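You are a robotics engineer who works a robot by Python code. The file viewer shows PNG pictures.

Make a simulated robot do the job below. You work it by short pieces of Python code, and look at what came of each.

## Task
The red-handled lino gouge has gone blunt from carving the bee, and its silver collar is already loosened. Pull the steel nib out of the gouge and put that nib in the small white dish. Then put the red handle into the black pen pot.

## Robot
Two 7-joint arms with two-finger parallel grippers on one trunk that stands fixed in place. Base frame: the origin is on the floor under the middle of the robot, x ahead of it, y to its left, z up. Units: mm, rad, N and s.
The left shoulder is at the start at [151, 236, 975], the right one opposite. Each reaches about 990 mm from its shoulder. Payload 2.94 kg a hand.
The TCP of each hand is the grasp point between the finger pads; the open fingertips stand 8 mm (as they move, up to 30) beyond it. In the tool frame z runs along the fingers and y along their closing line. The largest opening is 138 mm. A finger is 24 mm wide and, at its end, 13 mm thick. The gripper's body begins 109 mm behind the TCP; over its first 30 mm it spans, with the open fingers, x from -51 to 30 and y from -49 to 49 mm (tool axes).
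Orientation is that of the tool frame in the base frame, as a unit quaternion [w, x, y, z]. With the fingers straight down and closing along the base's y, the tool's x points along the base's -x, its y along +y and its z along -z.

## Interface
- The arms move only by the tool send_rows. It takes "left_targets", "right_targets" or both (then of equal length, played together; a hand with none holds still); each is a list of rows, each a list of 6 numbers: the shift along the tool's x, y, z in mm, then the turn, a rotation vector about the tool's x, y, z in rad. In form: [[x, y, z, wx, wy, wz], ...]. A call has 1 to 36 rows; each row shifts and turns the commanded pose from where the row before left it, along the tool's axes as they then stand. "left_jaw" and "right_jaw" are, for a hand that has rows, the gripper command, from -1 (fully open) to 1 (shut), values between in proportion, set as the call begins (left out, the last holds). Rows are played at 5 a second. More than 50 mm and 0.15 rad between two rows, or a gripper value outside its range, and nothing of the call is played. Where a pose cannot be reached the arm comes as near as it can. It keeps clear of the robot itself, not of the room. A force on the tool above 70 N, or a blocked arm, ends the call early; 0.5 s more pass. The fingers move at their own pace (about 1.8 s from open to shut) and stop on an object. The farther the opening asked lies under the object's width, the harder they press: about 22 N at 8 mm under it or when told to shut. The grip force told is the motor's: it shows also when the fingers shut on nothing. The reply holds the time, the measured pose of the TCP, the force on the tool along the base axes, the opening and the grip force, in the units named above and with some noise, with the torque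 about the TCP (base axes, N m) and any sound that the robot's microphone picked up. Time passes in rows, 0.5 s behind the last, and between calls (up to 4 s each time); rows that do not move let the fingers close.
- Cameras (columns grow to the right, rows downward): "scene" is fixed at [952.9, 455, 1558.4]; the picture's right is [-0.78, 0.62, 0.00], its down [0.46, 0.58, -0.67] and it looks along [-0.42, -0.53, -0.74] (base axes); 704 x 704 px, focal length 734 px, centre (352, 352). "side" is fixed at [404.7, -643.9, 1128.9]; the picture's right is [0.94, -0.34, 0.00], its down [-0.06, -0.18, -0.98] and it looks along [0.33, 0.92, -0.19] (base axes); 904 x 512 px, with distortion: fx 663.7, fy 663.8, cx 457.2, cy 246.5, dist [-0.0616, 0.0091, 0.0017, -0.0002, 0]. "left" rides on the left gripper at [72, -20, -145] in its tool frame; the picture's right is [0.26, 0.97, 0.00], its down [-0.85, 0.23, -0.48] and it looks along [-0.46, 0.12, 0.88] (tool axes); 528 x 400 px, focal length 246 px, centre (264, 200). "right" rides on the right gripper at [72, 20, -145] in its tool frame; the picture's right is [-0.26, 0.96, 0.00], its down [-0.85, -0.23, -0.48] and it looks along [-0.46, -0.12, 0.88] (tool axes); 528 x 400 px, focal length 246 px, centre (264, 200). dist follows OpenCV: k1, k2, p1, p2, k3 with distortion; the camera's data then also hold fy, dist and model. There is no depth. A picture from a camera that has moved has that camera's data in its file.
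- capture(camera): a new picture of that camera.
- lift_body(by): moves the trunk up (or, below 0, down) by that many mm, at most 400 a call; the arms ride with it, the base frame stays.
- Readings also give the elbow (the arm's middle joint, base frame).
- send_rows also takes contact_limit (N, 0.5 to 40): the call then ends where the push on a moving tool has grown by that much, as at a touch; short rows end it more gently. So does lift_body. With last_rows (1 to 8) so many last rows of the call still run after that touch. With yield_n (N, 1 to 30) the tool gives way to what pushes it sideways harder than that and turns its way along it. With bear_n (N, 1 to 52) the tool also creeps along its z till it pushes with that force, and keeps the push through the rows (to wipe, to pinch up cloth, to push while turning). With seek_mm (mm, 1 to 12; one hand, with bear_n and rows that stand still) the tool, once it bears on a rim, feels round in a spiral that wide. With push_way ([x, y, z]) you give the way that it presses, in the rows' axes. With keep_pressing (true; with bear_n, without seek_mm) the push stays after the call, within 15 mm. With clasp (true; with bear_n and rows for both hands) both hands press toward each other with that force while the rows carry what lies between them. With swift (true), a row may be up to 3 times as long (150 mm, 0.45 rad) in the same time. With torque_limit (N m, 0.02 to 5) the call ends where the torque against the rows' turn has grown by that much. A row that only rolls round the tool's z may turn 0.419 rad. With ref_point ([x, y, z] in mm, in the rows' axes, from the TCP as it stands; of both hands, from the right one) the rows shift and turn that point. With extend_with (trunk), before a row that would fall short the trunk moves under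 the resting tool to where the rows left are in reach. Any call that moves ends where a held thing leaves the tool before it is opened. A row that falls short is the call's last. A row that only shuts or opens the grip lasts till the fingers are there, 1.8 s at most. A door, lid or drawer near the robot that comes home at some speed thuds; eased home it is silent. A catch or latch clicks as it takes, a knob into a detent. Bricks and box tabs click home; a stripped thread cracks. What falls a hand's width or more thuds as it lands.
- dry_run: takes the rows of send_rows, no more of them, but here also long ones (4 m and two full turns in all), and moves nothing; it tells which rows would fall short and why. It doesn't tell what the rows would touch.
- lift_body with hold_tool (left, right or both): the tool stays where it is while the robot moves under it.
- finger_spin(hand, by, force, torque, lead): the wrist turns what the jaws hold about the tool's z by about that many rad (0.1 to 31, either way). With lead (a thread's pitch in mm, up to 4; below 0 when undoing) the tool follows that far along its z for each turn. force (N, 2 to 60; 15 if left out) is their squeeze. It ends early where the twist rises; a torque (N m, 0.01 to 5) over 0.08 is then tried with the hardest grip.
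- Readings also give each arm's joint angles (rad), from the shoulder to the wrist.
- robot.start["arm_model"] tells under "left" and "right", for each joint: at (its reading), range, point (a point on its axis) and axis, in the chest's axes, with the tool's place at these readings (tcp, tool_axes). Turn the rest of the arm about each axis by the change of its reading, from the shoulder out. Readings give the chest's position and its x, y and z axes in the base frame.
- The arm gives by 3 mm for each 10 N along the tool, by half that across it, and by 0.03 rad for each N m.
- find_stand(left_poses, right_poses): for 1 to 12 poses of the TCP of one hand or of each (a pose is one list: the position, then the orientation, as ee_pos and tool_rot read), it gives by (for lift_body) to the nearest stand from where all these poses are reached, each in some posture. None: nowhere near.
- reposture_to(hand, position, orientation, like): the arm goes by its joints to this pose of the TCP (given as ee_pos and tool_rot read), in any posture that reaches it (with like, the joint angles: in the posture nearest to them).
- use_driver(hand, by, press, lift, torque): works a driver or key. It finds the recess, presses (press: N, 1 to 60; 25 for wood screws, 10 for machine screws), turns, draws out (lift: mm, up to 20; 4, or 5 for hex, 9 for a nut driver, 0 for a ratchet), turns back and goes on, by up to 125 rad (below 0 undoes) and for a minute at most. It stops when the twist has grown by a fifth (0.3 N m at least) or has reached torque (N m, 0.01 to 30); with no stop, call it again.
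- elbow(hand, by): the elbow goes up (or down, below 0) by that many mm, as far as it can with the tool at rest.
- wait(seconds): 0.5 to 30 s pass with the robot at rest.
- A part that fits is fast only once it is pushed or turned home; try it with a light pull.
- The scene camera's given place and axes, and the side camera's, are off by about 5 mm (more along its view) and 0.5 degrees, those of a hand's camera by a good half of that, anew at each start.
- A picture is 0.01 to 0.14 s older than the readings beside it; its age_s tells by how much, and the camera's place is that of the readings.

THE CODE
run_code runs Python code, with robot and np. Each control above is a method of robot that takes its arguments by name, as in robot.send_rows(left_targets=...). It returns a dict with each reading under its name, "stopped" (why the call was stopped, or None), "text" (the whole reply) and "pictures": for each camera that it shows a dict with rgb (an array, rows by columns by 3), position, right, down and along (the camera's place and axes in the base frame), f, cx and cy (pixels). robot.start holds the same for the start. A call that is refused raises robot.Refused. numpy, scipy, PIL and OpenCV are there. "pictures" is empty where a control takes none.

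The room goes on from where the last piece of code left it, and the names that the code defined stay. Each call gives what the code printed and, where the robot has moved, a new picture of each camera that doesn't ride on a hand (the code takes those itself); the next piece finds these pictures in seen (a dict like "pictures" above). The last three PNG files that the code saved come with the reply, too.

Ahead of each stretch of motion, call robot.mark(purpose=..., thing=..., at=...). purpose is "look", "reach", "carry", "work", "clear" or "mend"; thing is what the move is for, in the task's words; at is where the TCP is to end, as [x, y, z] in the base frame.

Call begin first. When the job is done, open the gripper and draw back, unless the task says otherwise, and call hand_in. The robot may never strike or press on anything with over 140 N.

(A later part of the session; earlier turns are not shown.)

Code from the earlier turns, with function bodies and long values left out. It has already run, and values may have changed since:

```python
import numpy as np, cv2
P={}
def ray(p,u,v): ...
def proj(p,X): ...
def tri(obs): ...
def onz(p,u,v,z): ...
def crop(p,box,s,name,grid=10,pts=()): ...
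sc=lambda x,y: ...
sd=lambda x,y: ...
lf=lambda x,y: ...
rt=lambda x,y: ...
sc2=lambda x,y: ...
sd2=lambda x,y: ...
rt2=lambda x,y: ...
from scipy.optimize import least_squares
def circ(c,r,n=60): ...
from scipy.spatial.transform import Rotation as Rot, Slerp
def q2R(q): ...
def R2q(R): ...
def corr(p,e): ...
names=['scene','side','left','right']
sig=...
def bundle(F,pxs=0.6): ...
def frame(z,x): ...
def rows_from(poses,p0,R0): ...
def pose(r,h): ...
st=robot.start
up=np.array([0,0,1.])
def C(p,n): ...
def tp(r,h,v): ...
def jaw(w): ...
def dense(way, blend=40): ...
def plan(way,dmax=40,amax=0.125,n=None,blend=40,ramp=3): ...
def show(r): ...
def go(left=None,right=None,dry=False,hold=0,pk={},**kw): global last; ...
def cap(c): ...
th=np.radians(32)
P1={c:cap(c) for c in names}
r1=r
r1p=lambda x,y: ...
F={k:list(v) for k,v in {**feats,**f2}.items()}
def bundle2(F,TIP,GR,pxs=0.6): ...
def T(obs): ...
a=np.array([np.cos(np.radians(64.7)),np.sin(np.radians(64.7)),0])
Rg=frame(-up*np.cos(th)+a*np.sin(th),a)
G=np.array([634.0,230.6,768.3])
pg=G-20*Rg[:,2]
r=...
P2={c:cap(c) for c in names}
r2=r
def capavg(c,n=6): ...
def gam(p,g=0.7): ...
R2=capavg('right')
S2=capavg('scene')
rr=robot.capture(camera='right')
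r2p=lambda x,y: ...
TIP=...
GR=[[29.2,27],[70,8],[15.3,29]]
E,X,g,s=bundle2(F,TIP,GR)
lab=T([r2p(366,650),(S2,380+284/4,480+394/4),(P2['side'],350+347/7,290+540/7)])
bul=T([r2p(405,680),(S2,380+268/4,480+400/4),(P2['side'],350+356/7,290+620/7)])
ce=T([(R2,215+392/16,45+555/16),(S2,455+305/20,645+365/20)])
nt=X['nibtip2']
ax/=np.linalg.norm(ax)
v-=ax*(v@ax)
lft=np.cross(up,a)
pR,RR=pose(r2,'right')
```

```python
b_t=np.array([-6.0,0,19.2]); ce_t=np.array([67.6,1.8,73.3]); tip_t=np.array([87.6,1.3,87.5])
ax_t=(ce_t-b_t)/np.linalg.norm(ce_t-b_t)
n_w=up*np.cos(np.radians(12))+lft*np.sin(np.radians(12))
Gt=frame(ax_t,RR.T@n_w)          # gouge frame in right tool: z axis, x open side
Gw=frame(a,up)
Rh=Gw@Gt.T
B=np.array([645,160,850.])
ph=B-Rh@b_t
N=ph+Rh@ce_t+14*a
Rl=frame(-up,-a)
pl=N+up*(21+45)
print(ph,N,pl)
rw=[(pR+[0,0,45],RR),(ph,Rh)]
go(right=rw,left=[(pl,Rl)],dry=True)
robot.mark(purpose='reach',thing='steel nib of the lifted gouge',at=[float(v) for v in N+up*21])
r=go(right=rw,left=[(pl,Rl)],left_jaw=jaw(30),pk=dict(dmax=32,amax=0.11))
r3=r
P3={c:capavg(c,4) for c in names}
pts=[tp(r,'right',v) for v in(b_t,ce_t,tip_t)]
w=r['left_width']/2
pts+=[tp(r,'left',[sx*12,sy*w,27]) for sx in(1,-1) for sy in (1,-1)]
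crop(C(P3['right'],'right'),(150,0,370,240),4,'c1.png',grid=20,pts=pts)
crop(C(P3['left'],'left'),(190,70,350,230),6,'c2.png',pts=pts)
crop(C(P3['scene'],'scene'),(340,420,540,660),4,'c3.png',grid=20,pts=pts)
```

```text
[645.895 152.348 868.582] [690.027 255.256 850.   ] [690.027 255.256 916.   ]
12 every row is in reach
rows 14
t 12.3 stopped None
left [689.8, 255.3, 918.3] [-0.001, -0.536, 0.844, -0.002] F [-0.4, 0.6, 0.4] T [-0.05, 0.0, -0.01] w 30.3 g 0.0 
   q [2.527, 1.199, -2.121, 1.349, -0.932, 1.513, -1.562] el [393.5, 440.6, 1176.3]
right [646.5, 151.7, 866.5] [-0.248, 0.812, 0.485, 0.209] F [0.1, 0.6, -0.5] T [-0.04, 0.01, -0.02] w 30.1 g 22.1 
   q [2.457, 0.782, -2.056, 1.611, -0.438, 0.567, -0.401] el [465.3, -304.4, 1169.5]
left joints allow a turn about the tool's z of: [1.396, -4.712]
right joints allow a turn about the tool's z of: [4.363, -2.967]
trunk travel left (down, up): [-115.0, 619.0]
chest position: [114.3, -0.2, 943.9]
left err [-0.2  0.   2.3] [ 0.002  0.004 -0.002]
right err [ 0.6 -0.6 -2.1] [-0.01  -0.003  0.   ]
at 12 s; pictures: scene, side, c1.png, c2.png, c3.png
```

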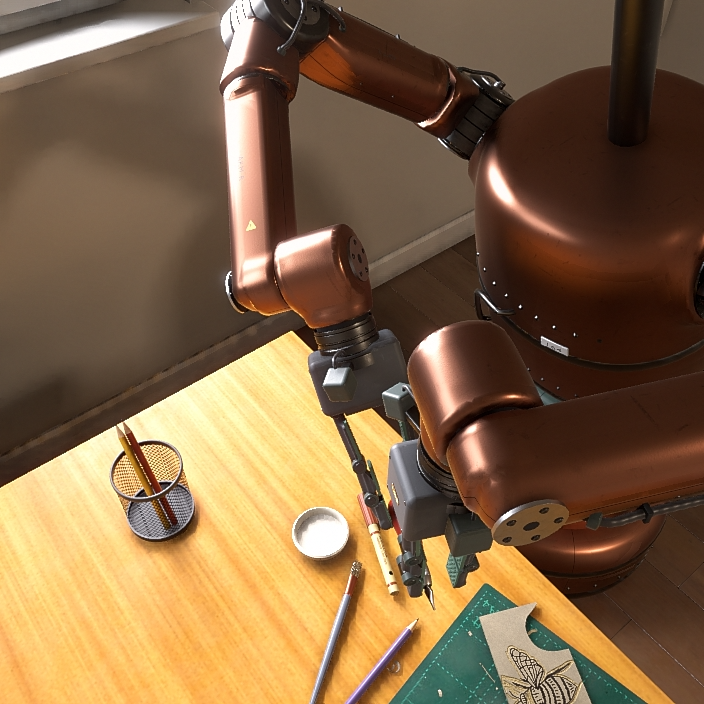

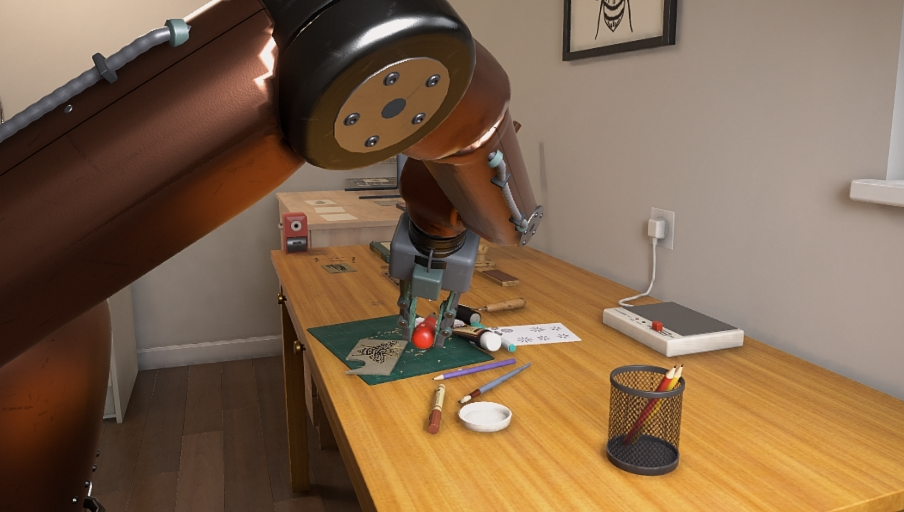

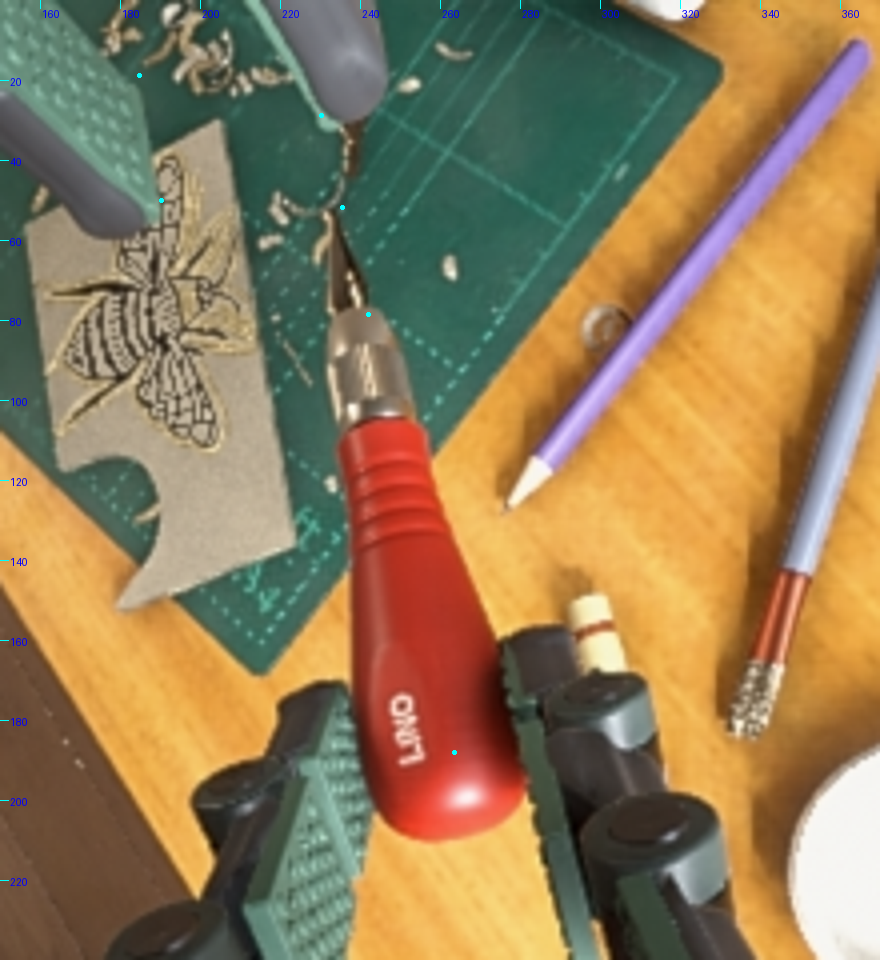

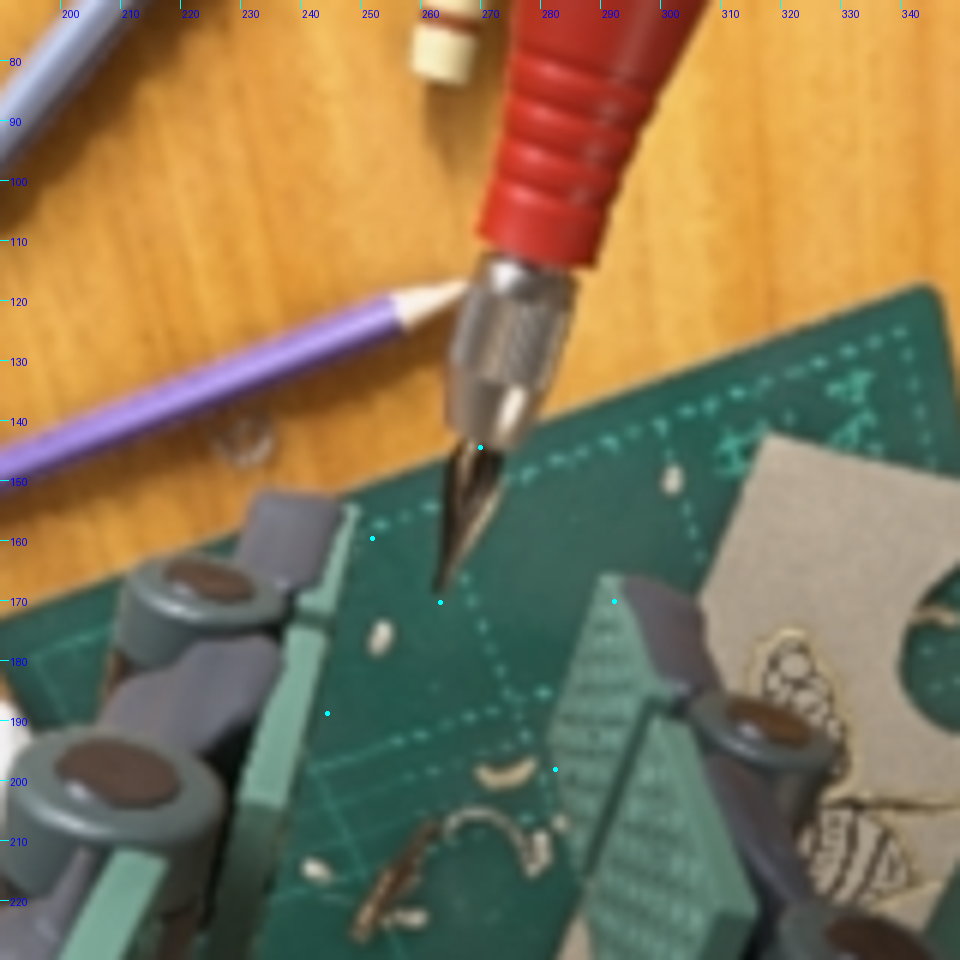

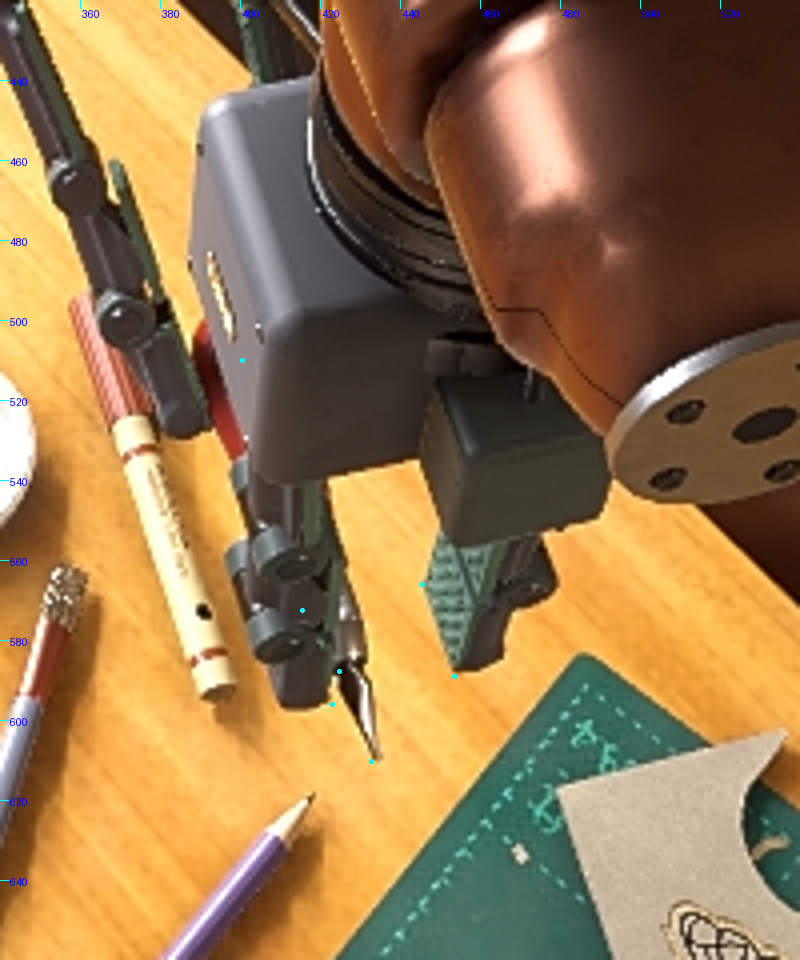

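```python
MOUNT={}
for h,sg in(('left',-1),('right',1)):
    al=P[h]['along']; p0,R0=pose(st,h)
    print(h,R0.T@(P[h]['position']-p0),[R0.T@P[h][k] for k in('right','down','along')])
    u=np.array([72,sg*19.5,0]);u/=np.linalg.norm(u)
    al=-u*0.4761+np.array([0,0,0.8794]); rg=np.array([-u[1],u[0],0]); dn=np.cross(al,rg)
    MOUNT[h]=(np.array([72,sg*19.6,-145.]),np.array([rg,dn,al]).T); print(MOUNT[h][1].T)
def toolpose(p):
    m,M=MOUNT[p['name']]; Bm=np.array([p['right'],p['down'],p['along']]).T
    R=Rot.from_matrix(Bm@M.T).as_matrix(); return p['position']-R@m,R
def rd_from(PP):
    d={}
    for h in('left','right'):
        p,R=toolpose(PP[h]); d[h+'_ee_pos']=p; d[h+'_tool_rot']=R2q(R)
    return d
for PP,rd in((P,st),(P1,r1),(P2,r2),(P3,r3)):
    for h in('left','right'):
        p,R=toolpose(PP[h]); p0,R0=pose(rd,h); print(h,p.round(1),R0.T@(p-p0),Rot.from_matrix(R0.T@R).as_rotvec())
for i in range(3): print(toolpose(cap('left'))[0],toolpose(cap('right'))[0])
crop(gam(P3['left']),(235,130,305,205),13,'c1.png',grid=5)
crop(gam(P3['right']),(170,10,260,95),11,'c2.png',grid=5)
crop(gam(P3['scene']),(400,550,470,620),13,'c3.png',grid=5)
```

```text
left [  69.363  -18.439 -146.3  ] [array([0.263, 0.965, 0.   ]), array([-0.848,  0.231, -0.476]), array([-0.46 ,  0.125,  0.879])]
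[[ 0.261  0.965  0.   ]
 [-0.849  0.23  -0.476]
 [-0.46   0.124  0.879]]
right [  74.788   19.9   -143.851] [array([-0.263,  0.965, -0.   ]), array([-0.848, -0.231, -0.477]), array([-0.461, -0.126,  0.879])]
[[-0.261  0.965  0.   ]
 [-0.849 -0.23  -0.476]
 [-0.46  -0.124  0.879]]
left [ 603.   306.7 1154. ] [-2.672  1.239 -1.328] [ 0.    -0.    -0.001]
right [ 564.6 -162.  1167.7] [2.599 0.125 1.031] [ 0.    -0.002  0.002]
left [ 602.9  307.2 1153.9] [-1.707  0.716 -1.992] [ 0.     0.    -0.001]
right [614.7 190.8 834.7] [ 0.5    0.174 -1.302] [-0.001 -0.001 -0.001]
left [ 601.6  307.1 1152.9] [-0.293  0.575 -1.108] [-0.001  0.001 -0.002]
right [629.6 222.  786.7] [0.631 0.493 0.691] [-0.001  0.001  0.   ]
left [690.8 256.3 917.6] [-1.332 -0.429  0.69 ] [-0.001 -0.001 -0.   ]
right [645.  151.9 868.3] [ 0.48  -1.804 -1.466] [0.001 0.003 0.   ]
[690.755 256.32  917.606] [644.959 151.874 868.297]
[690.755 256.32  917.606] [644.959 151.874 868.297]
[690.755 256.32  917.606] [644.959 151.874 868.297]
at 12 s; pictures: c1.png, c2.png, c3.png
```

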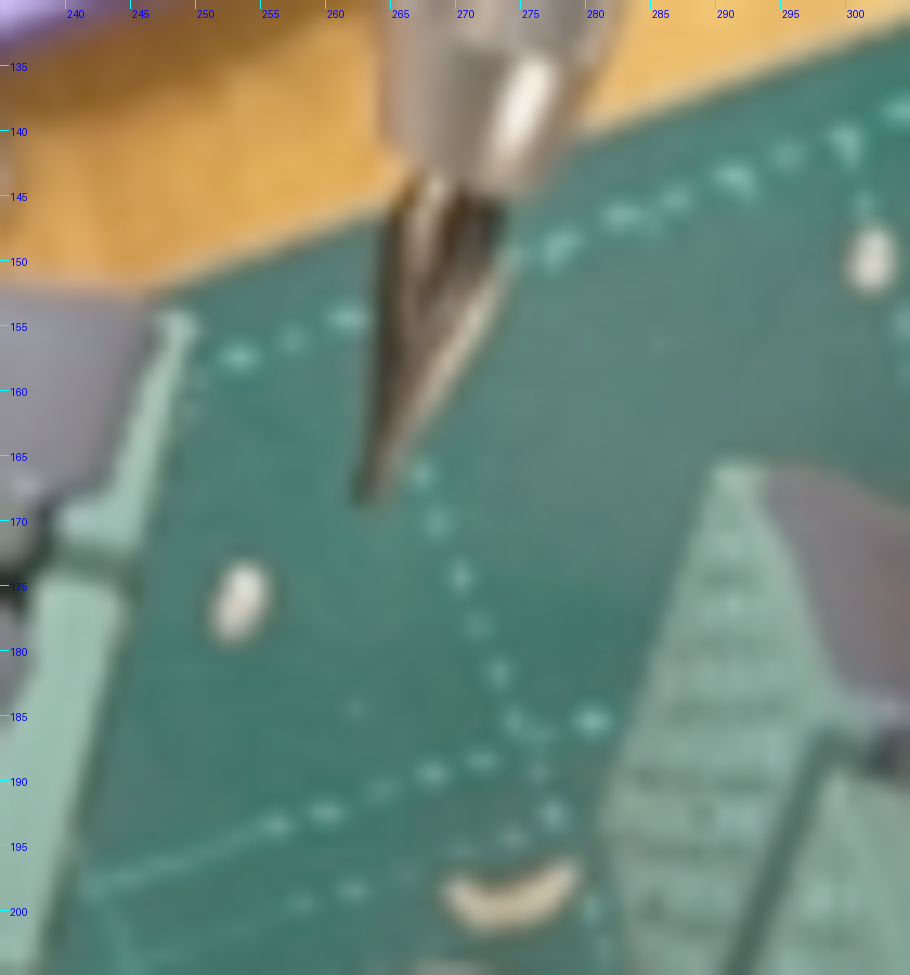

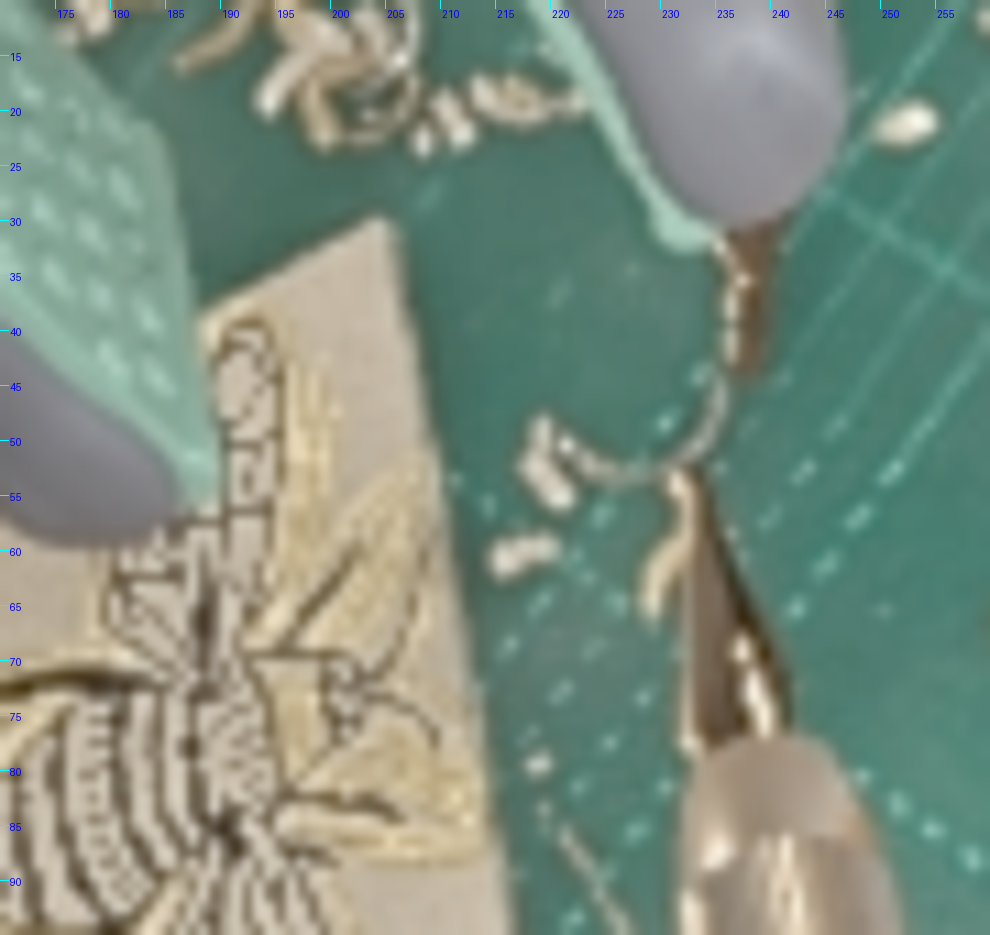

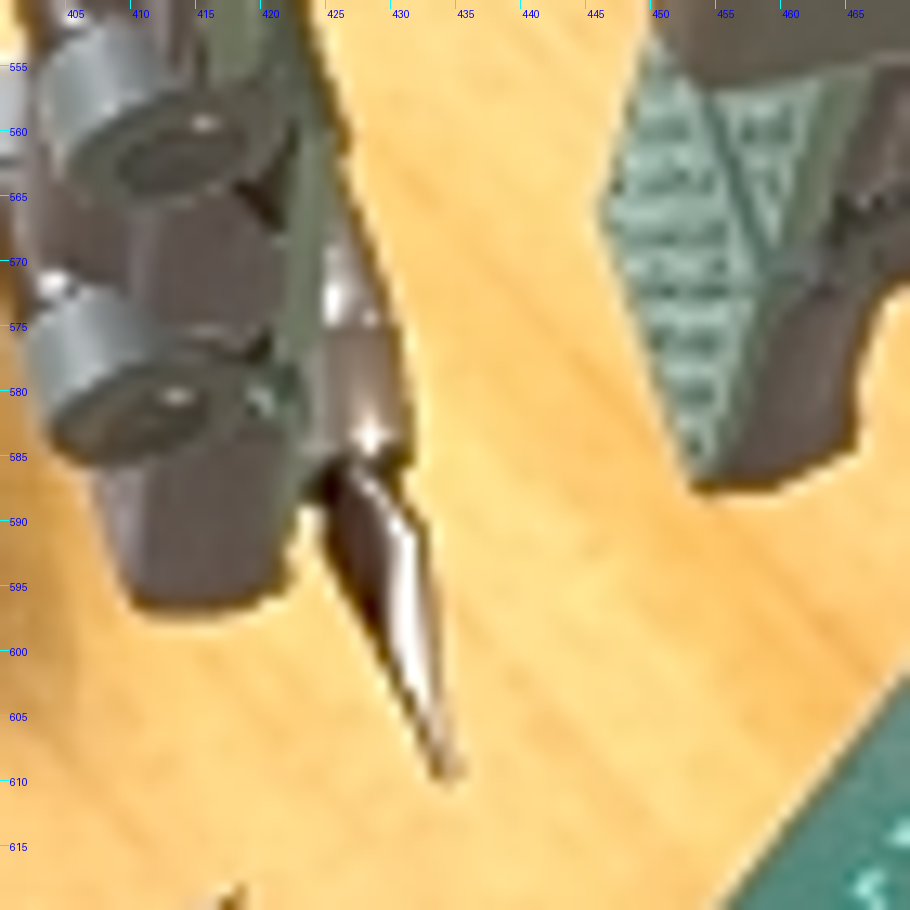

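```python
L3,R3,S3=P3['left'],P3['right'],P3['scene']
l3=lambda x,y:(L3,235+x/13,130+y/13); l3b=lambda x,y:(L3,190+x/6,70+y/6)
r3p=lambda x,y:(R3,170+x/11,10+y/11); r3b=lambda x,y:(R3,150+x/4,y/4)
s3=lambda x,y:(S3,400+x/13,550+y/13)
F['chip']+=[r3b(450,267),l3(239,603)]
F['penciltip']+=[r3b(502,515)]
F['linocorner']+=[r3b(295,545),l3b(767,432)]
F['matcorner']+=[r3b(261,678),l3b(935,281)]
F['linotip']+=[r3b(116,610)]
F['dot1']+=[r3p(539,764)]
F['ring']+=[r3b(606,327),l3b(242,438)]
F['chip2']=[r3b(332,484),l3(871,261),(S3,340+520/4,420+855/4)]
F['nibtip3']=[l3(366,503),r3p(684,467),s3(446,777)]
F['ce3']=[l3(457,187),r3p(765,762),s3(358,478)]
F['he3']=[l3b(537,253),r3b(384,432)]
F['Lpp']=[l3(715,463),r3p(220,500),s3(600,210)]
F['Lmp']=[l3(596,830),r3p(165,135),s3(691,490)]
F['Lpm']=[l3(197,318),r3p(660,245)]
def bundle3(F,TIP,GR,pxs=0.5):
    keys=list(F); X0=np.array([T(F[k])[0] for k in keys]); ng=len(GR)*2
    pics={}
    for k in keys:
        for p,u,v in F[k]:
            if p['name'] in('left','right'): pics[id(p)]=p
    ids=list(pics); o=24+ng+6*len(ids); ps=np.array([1.2]*3+[.002]*3)
    def cams(x):
        E={n:x[6*i:6*i+6]*sig[n] for i,n in enumerate(names)}; cache={}
        def cc(p):
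            if id(p) not in cache:
                e=E[p['name']].copy()
                if id(p) in pics: i=24+ng+6*ids.index(id(p)); e=e+x[i:i+6]*ps
                cache[id(p)]=corr(p,e)
            return cache[id(p)]
        return E,cc
    def own(p,E):
        m,M=MOUNT[p['name']]; q=dict(p); q['position']=m; q['right'],q['down'],q['along']=M.T
        return corr(q,E[p['name']])
    def res(x):
        E,cc=cams(x)
        g=x[24:24+ng].reshape(-1,2); X=x[o:].reshape(-1,3); r=list(x[:24])+list(((g-GR)/[1.5,2]).ravel())+list(x[24+ng:o])
        for p,u,v,rd,h,sx,sy,gi in TIP:
            q=[sx*12,sy*g[gi,0],g[gi,1]]
            if p['name']==h: r+=list((proj(own(p,E),q)-[u,v])/0.8)
            else: r+=list((proj(cc(p),tp(rd,h,q))-[u,v])/1.3)
        for k,Xk in zip(keys,X):
            for p,u,v in F[k]: r+=list((proj(cc(p),Xk)-[u,v])/pxs)
        return np.array(r)
    s=least_squares(res,np.r_[np.zeros(24),np.ravel(GR),np.zeros(6*len(ids)),X0.ravel()],loss='soft_l1',f_scale=2,max_nfev=25)
    E,cc=cams(s.x)
    return E,cc,dict(zip(keys,s.x[o:].reshape(-1,3))),s.x[24:24+ng],s
TIP+=[(*o,r3,'left',1,1,2) for o in F['Lpp']]+[(*o,r3,'left',-1,1,2) for o in F['Lmp']]+[(*o,r3,'left',1,-1,2) for o in F['Lpm']]
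E,cc,X,g,s=bundle3(F,TIP,GR)
print(E,g,np.abs(s.fun).max())
pL,RL=pose(r3,'left')
for k in X: print(k,X[k].round(1),(RL.T@(X[k]-pL)).round(1) if k[-1] in '3pm' else '')
```

```text
{'scene': array([-1.204, -1.104,  3.694,  0.004,  0.006, -0.001]), 'side': array([ 0.923, -1.339, -2.129,  0.001, -0.   ,  0.001]), 'left': array([-1.347,  1.991,  2.614,  0.001, -0.001, -0.003]), 'right': array([ 3.059, -1.069,  0.285, -0.002,  0.003,  0.   ])} [29.705 27.305 70.405  7.903 15.156 28.356] 3.274362711673348
chip [716.1 310.  752.5] [-61.3  -0.1 165.6]
penciltip [680.9 236.9 754.3] [ 19.8   0.6 164.1]
linocorner [627.  278.3 754. ] 
matcorner [591.5 253.2 751.6] 
nibtip [681.9 332.  757. ] [-66.6  40.1 160.9]
redtip [ 835.5 -113.7  882.5] [ 271.9 -288.7   37.5]
yeltip [ 843.8 -114.2  882.5] [ 268.9 -296.4   37.5]
redbot [834.9 -33.5 754.5] 
yelbot [844.6 -34.5 754. ] 
rim [840.5 -60.6 845.9] [ 221.5 -270.6   73.9]
base [840.4 -60.5 757.8] 
tablecorner [ 530.1 -219.4  748.9] 
dish [704.6  86.8 761.6] 
linotip [564.3 307.  755.1] [  6.  135.9 162.9]
dot1 [666.4 343.3 753. ] 
dot2 [717.4 288.6 752.1] 
ring [736.5 259.7 751.6] 
nibtip2 [682.  331.4 757.2] 
chip2 [647.6 284.9 752.6] 
nibtip3 [694.5 265.7 848.8] [-11.7   0.3  69.5]
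ce3 [684.5 243.9 848.3] [12.3  0.1 70.1]
he3 [674.  218.5 851. ] [39.8 -1.2 67.5]
Lpp [670.7 251.3 889. ] [11.6 15.7 29.3]
Lmp [681.5 272.2 890.6] [-11.8  14.8  27.6]
Lpm [698.5 237.  891.7] [ 12.8 -15.6  26.7]
at 12 s; pictures: none, as the robot has not moved
```

```python
pn=pL+RL@np.array([-1.3,0.1,47.5])
robot.mark(purpose='reach',thing='steel nib',at=[float(v) for v in pn])
r=go(left=[(pn,RL)],left_jaw=jaw(20),pk=dict(dmax=15)); r4=r
P4={c:capavg(c,3) for c in names}
crop(gam(P4['left']),(235,125,310,210),12,'c1.png',grid=5)
crop(gam(P4['right']),(195,25,285,115),11,'c2.png',grid=5)
crop(gam(P4['scene']),(395,560,465,630),13,'c3.png',grid=5)
```

```text
rows 6
t 14.1 stopped None
left [691.3, 256.0, 870.7] [-0.002, -0.537, 0.844, -0.002] F [-0.7, 0.1, -0.2] T [0.02, -0.02, 0.0] w 19.9 g 0.1 
   q [2.471, 1.208, -2.136, 1.414, -0.955, 1.415, -1.538] el [400.5, 451.3, 1162.9]
right [646.0, 151.7, 866.4] [-0.253, 0.811, 0.483, 0.211] F [0.2, 0.0, -0.7] T [-0.02, 0.01, 0.0] w 30.1 g 22.0 
   q [2.445, 0.787, -2.049, 1.616, -0.438, 0.559, -0.407] el [469.0, -303.8, 1168.7]
left joints allow a turn about the tool's z of: [1.571, -4.538]
trunk travel left (down, up): [-115.0, 619.0]
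chest position: [114.3, 0.4, 945.1]
left err [ 1.  -0.3 -0.1] [-0.001  0.002 -0.002]
at 14 s; pictures: scene, side, c1.png, c2.png, c3.png
```

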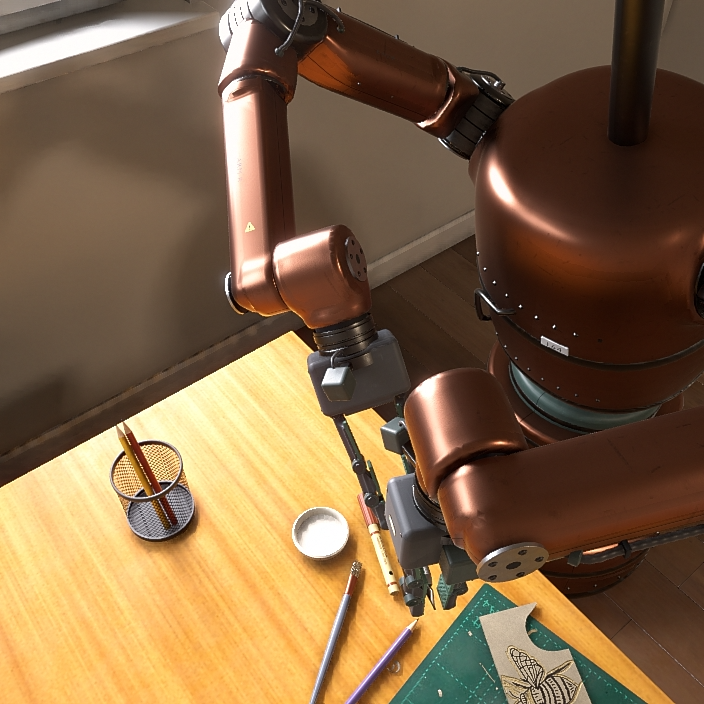

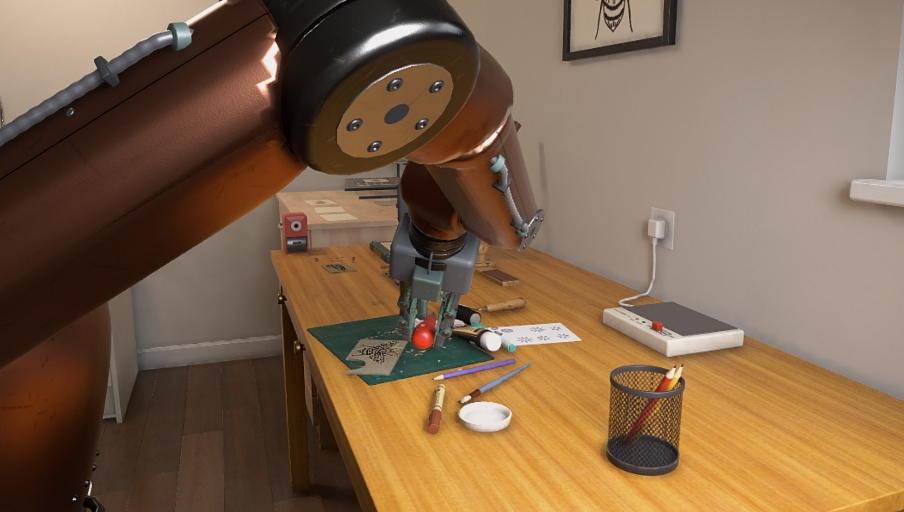

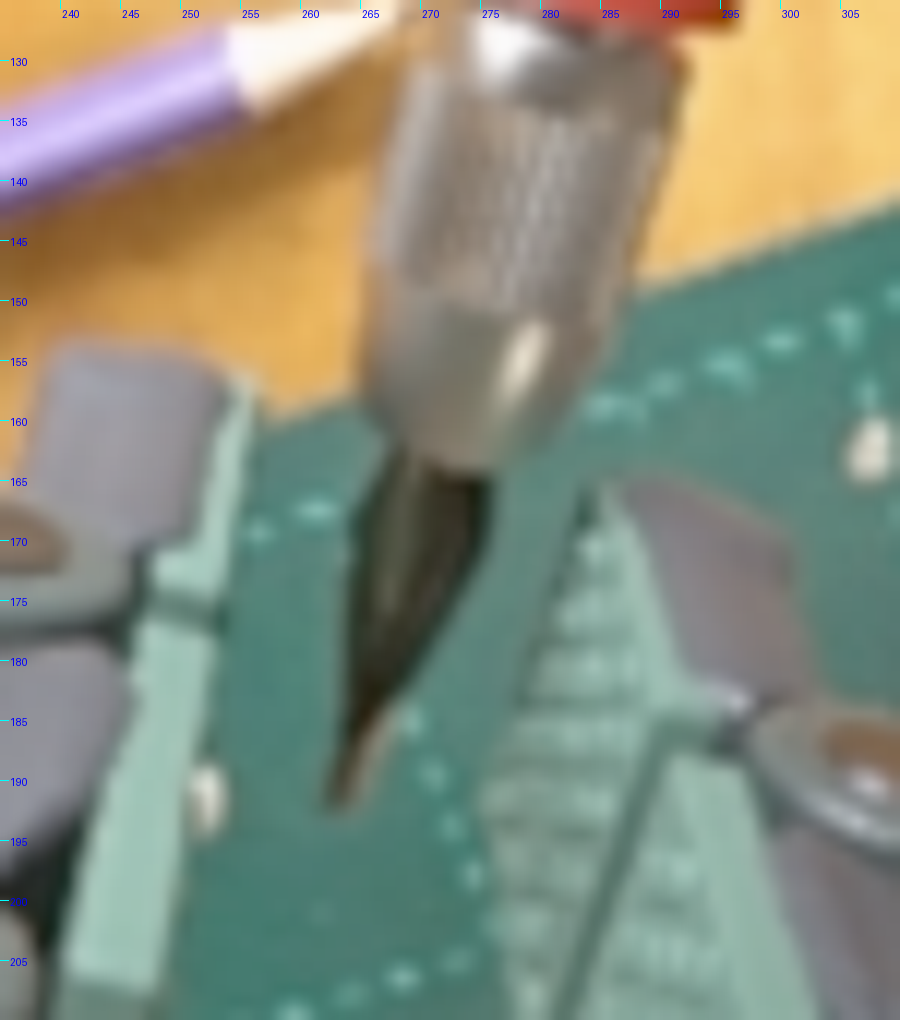

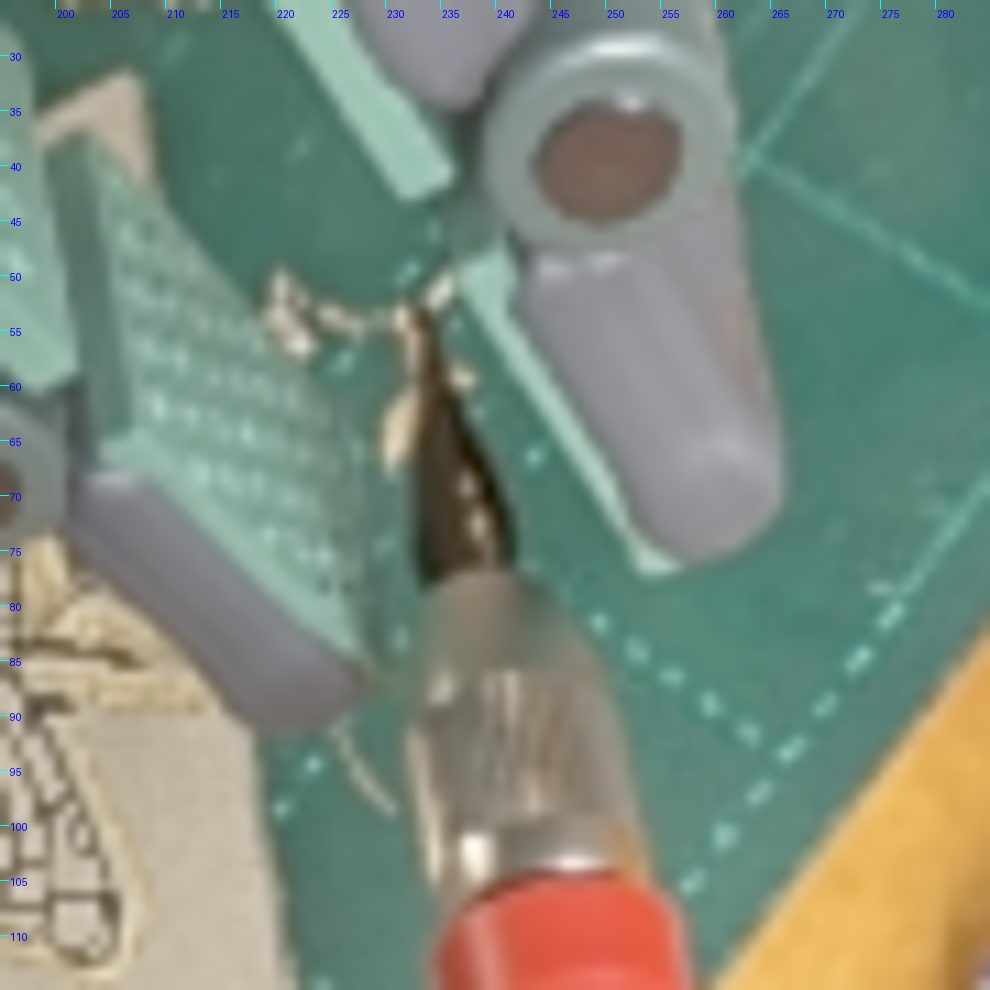

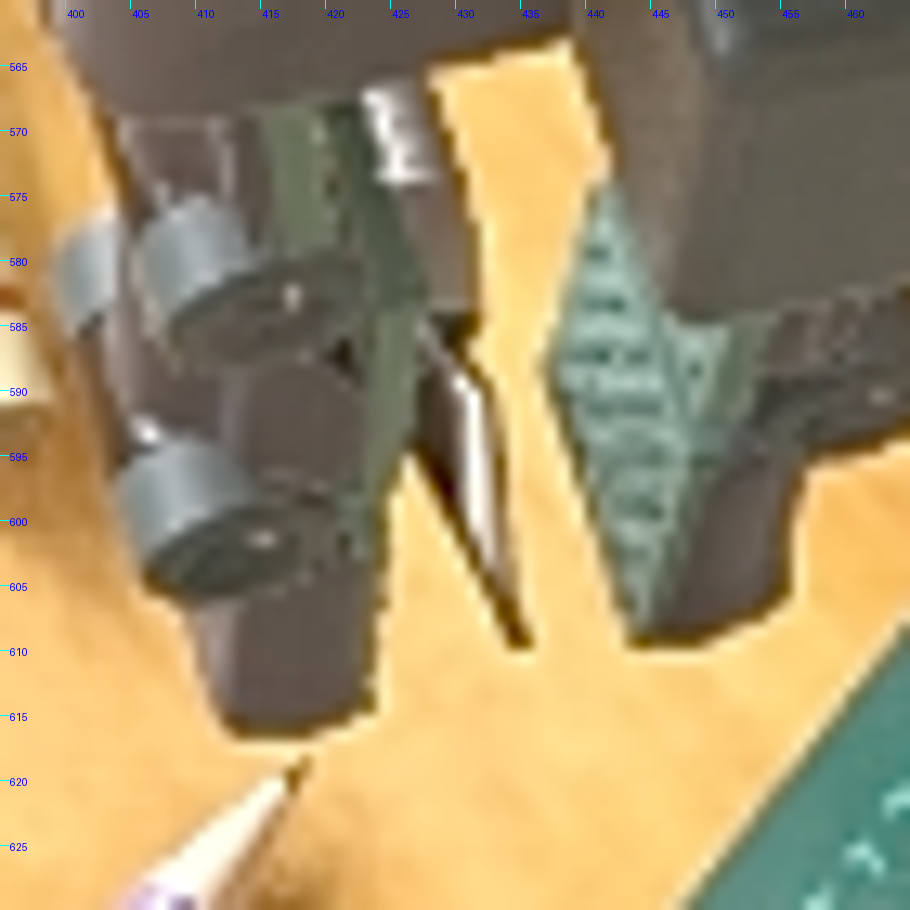

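```python
L4,R4,S4=P4['left'],P4['right'],P4['scene']
l4=lambda x,y:(L4,235+x/12,125+y/12); r4p=lambda x,y:(R4,195+x/11,25+y/11); s4=lambda x,y:(S4,395+x/13,560+y/13)
pL,RL=pose(r4,'left')
for k,o in {'tip':[l4(341,812),r4p(412,303)],'ce_top':[l4(457,467),r4p(487,568)],'Lpp':[l4(585,480),r4p(382,668)],'Lpm':[l4(264,378),r4p(640,574)],'Lmp':[l4(476,800),r4p(348,420)],
            'tipS':[r4p(412,303),s4(520,646)],'LppS':[r4p(382,668),s4(545,365)]}.items():
    x,e=T(o); print(k,(RL.T@(x-pL)).round(1),e)
```

```text
tip [-9.7  1.  19.2] [array([ 0.8, -0.2]), array([ 0.5, -0.6])]
ce_top [13.   0.6 20. ] [array([-0.9,  0.2]), array([-0.5,  0.6])]
Lpp [13.8 10.  23. ] [array([ 1.2, -0.3]), array([ 0.8, -0.9])]
Lpm [ 14.3 -10.1  24.6] [array([ 0.9, -0.2]), array([ 0.6, -0.7])]
Lmp [-10.2  10.5  27.1] [array([ 1.2, -0.3]), array([ 0.7, -0.9])]
tipS [-10.9   1.8  21. ] [array([ 0.4, -0.1]), array([ 0.3, -0.1])]
LppS [12.  11.7 25.9] [array([ 0.4, -0.1]), array([ 0.3, -0.2])]
at 14 s; pictures: none, as the robot has not moved
```

```python
robot.mark(purpose='reach',thing='steel nib',at=[float(v) for v in pL+RL@np.array([-0.7,0.6,1.8])])
r=robot.send_rows(left_targets=[[-0.7,0.6,1.8,0,0,0]])
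r=robot.send_rows(left_targets=[[0]*6],left_jaw=1); last=r; show(r); r5=r
P5={c:capavg(c,3) for c in names}
crop(gam(P5['left']),(235,125,310,210),12,'c1.png',grid=5)
crop(gam(P5['right']),(195,25,285,115),11,'c2.png',grid=5)
crop(gam(P5['scene']),(395,560,465,630),13,'c3.png',grid=5)
```

```text
t 15.3 stopped None
left [689.4, 256.2, 868.9] [-0.001, -0.535, 0.845, -0.002] F [0.6, -0.1, -0.4] T [0.03, -0.02, -0.01] w 8.7 g 21.7 
   q [2.47, 1.211, -2.136, 1.417, -0.958, 1.414, -1.538] el [401.7, 450.2, 1163.3]
right [646.1, 151.7, 866.1] [-0.253, 0.811, 0.483, 0.211] F [0.0, 1.0, -0.7] T [-0.02, -0.03, 0.01] w 30.1 g 22.1 
   q [2.447, 0.787, -2.049, 1.618, -0.438, 0.559, -0.407] el [468.6, -307.8, 1166.3]
left joints allow a turn about the tool's z of: [1.571, -4.538]
trunk travel left (down, up): [-115.0, 619.0]
chest position: [114.6, 0.4, 945.0]
at 15 s; pictures: scene, side, c1.png, c2.png, c3.png
```

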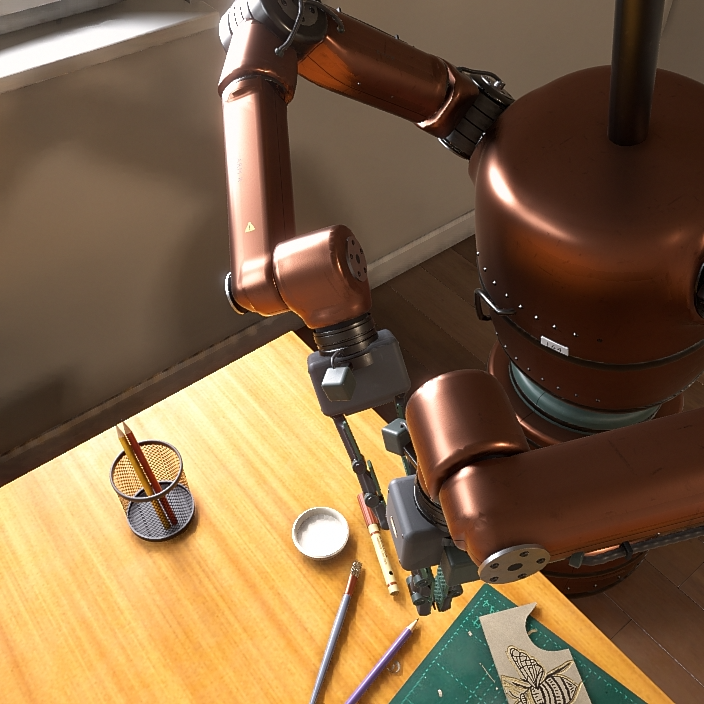

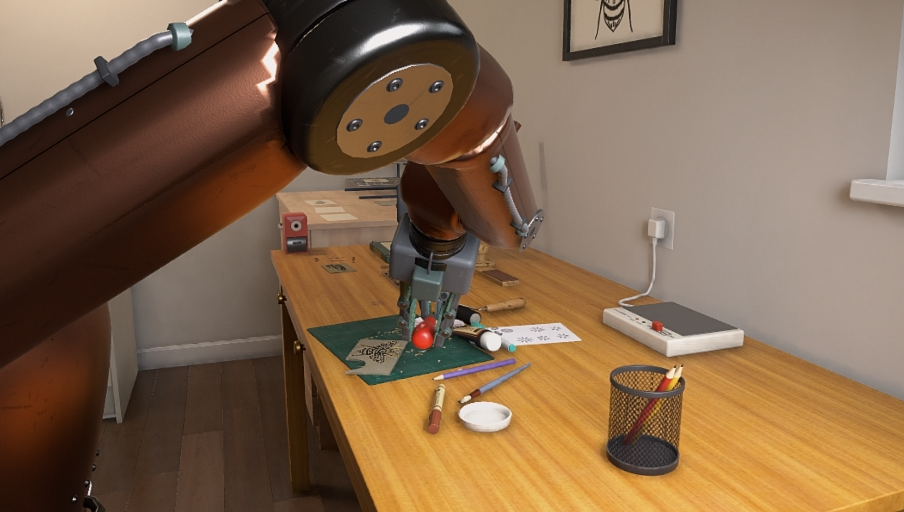

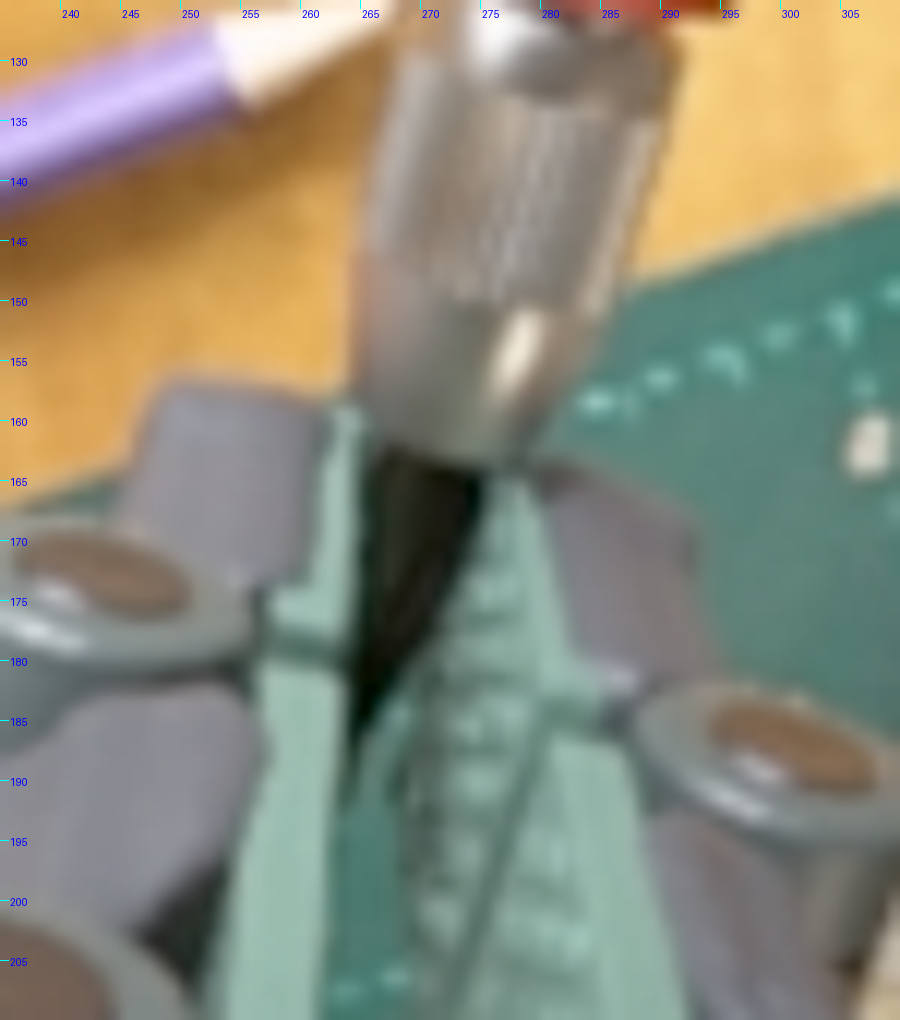

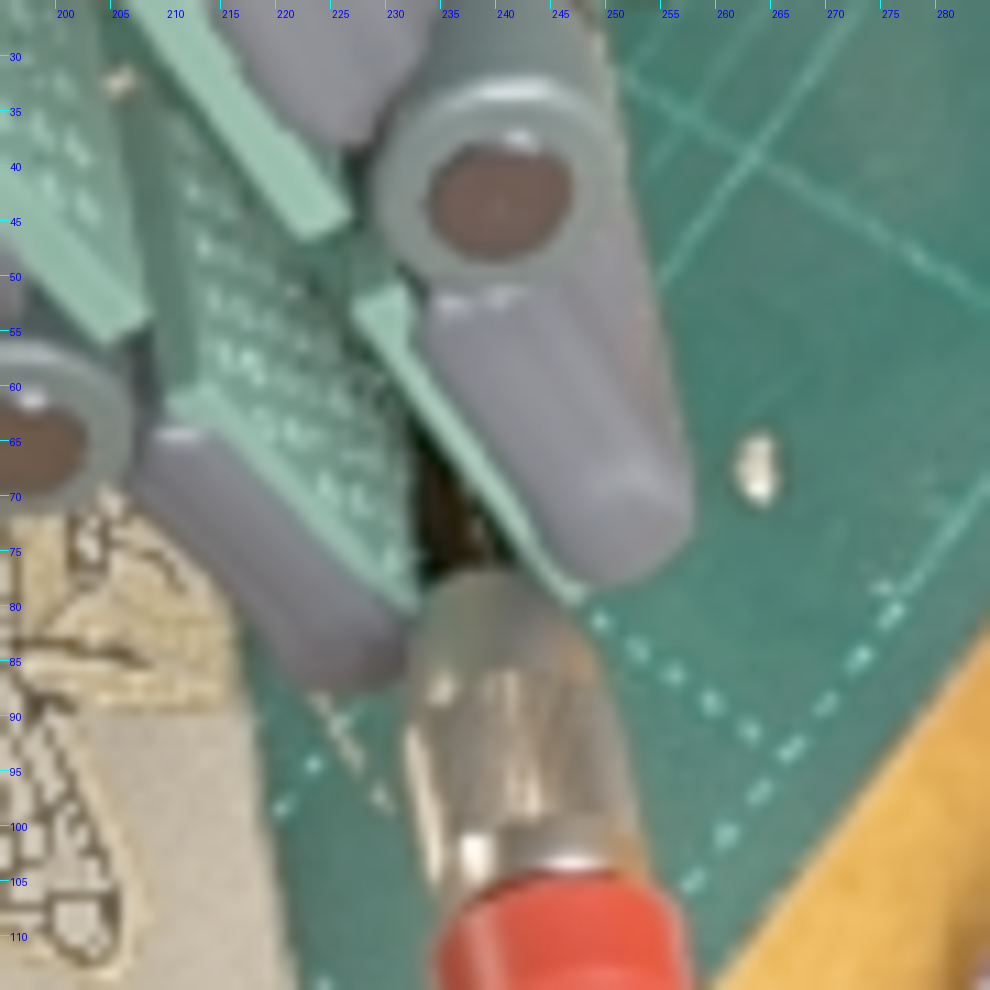

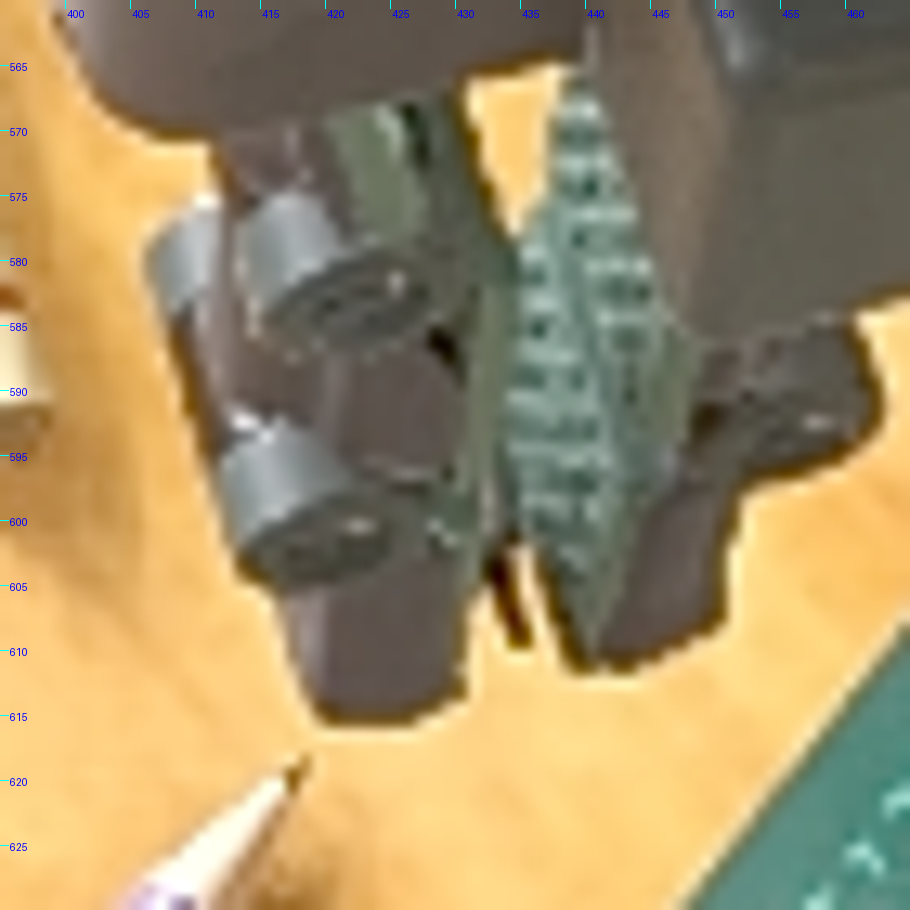

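```python
pL,RL=pose(last,'left'); pR,RR=pose(last,'right')
d=RL.T@(RR@ax_t); print(d)
robot.mark(purpose='work',thing='steel nib, pulled out of the gouge',at=[float(v) for v in pL+RL@d*30])
steps=[2,3,4,4,4,4,5,4]
r=robot.send_rows(left_targets=[[float(v) for v in d*s_]+[0,0,0] for s_ in steps],contact_limit=25); last=r; show(r); r6=r
P6={c:capavg(c,3) for c in names}
crop(gam(P6['left']),(225,80,325,210),8,'c1.png',grid=5)
crop(gam(P6['right']),(170,0,330,220),5,'c2.png',grid=10)
crop(gam(P6['scene']),(390,550,490,660),9,'c3.png',grid=5)
```

```text
[-1.    -0.006 -0.009]
t 17.4 stopped None
left [702.1, 283.4, 868.5] [-0.001, -0.536, 0.844, -0.002] F [0.1, -0.6, -0.5] T [-0.03, 0.05, 0.0] w 8.7 g 21.3 
   q [2.443, 1.229, -2.133, 1.358, -0.967, 1.435, -1.606] el [399.3, 457.6, 1155.0]
right [646.1, 151.7, 866.2] [-0.253, 0.811, 0.483, 0.211] F [-0.4, 1.1, -0.5] T [-0.05, 0.0, -0.03] w 30.1 g 22.3 
   q [2.447, 0.787, -2.049, 1.616, -0.438, 0.559, -0.407] el [468.6, -307.8, 1166.3]
left joints allow a turn about the tool's z of: [1.396, -4.712]
trunk travel left (down, up): [-115.0, 619.0]
chest position: [114.5, 0.4, 945.0]
heard: pop
at 17 s; pictures: scene, side, c1.png, c2.png, c3.png
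```

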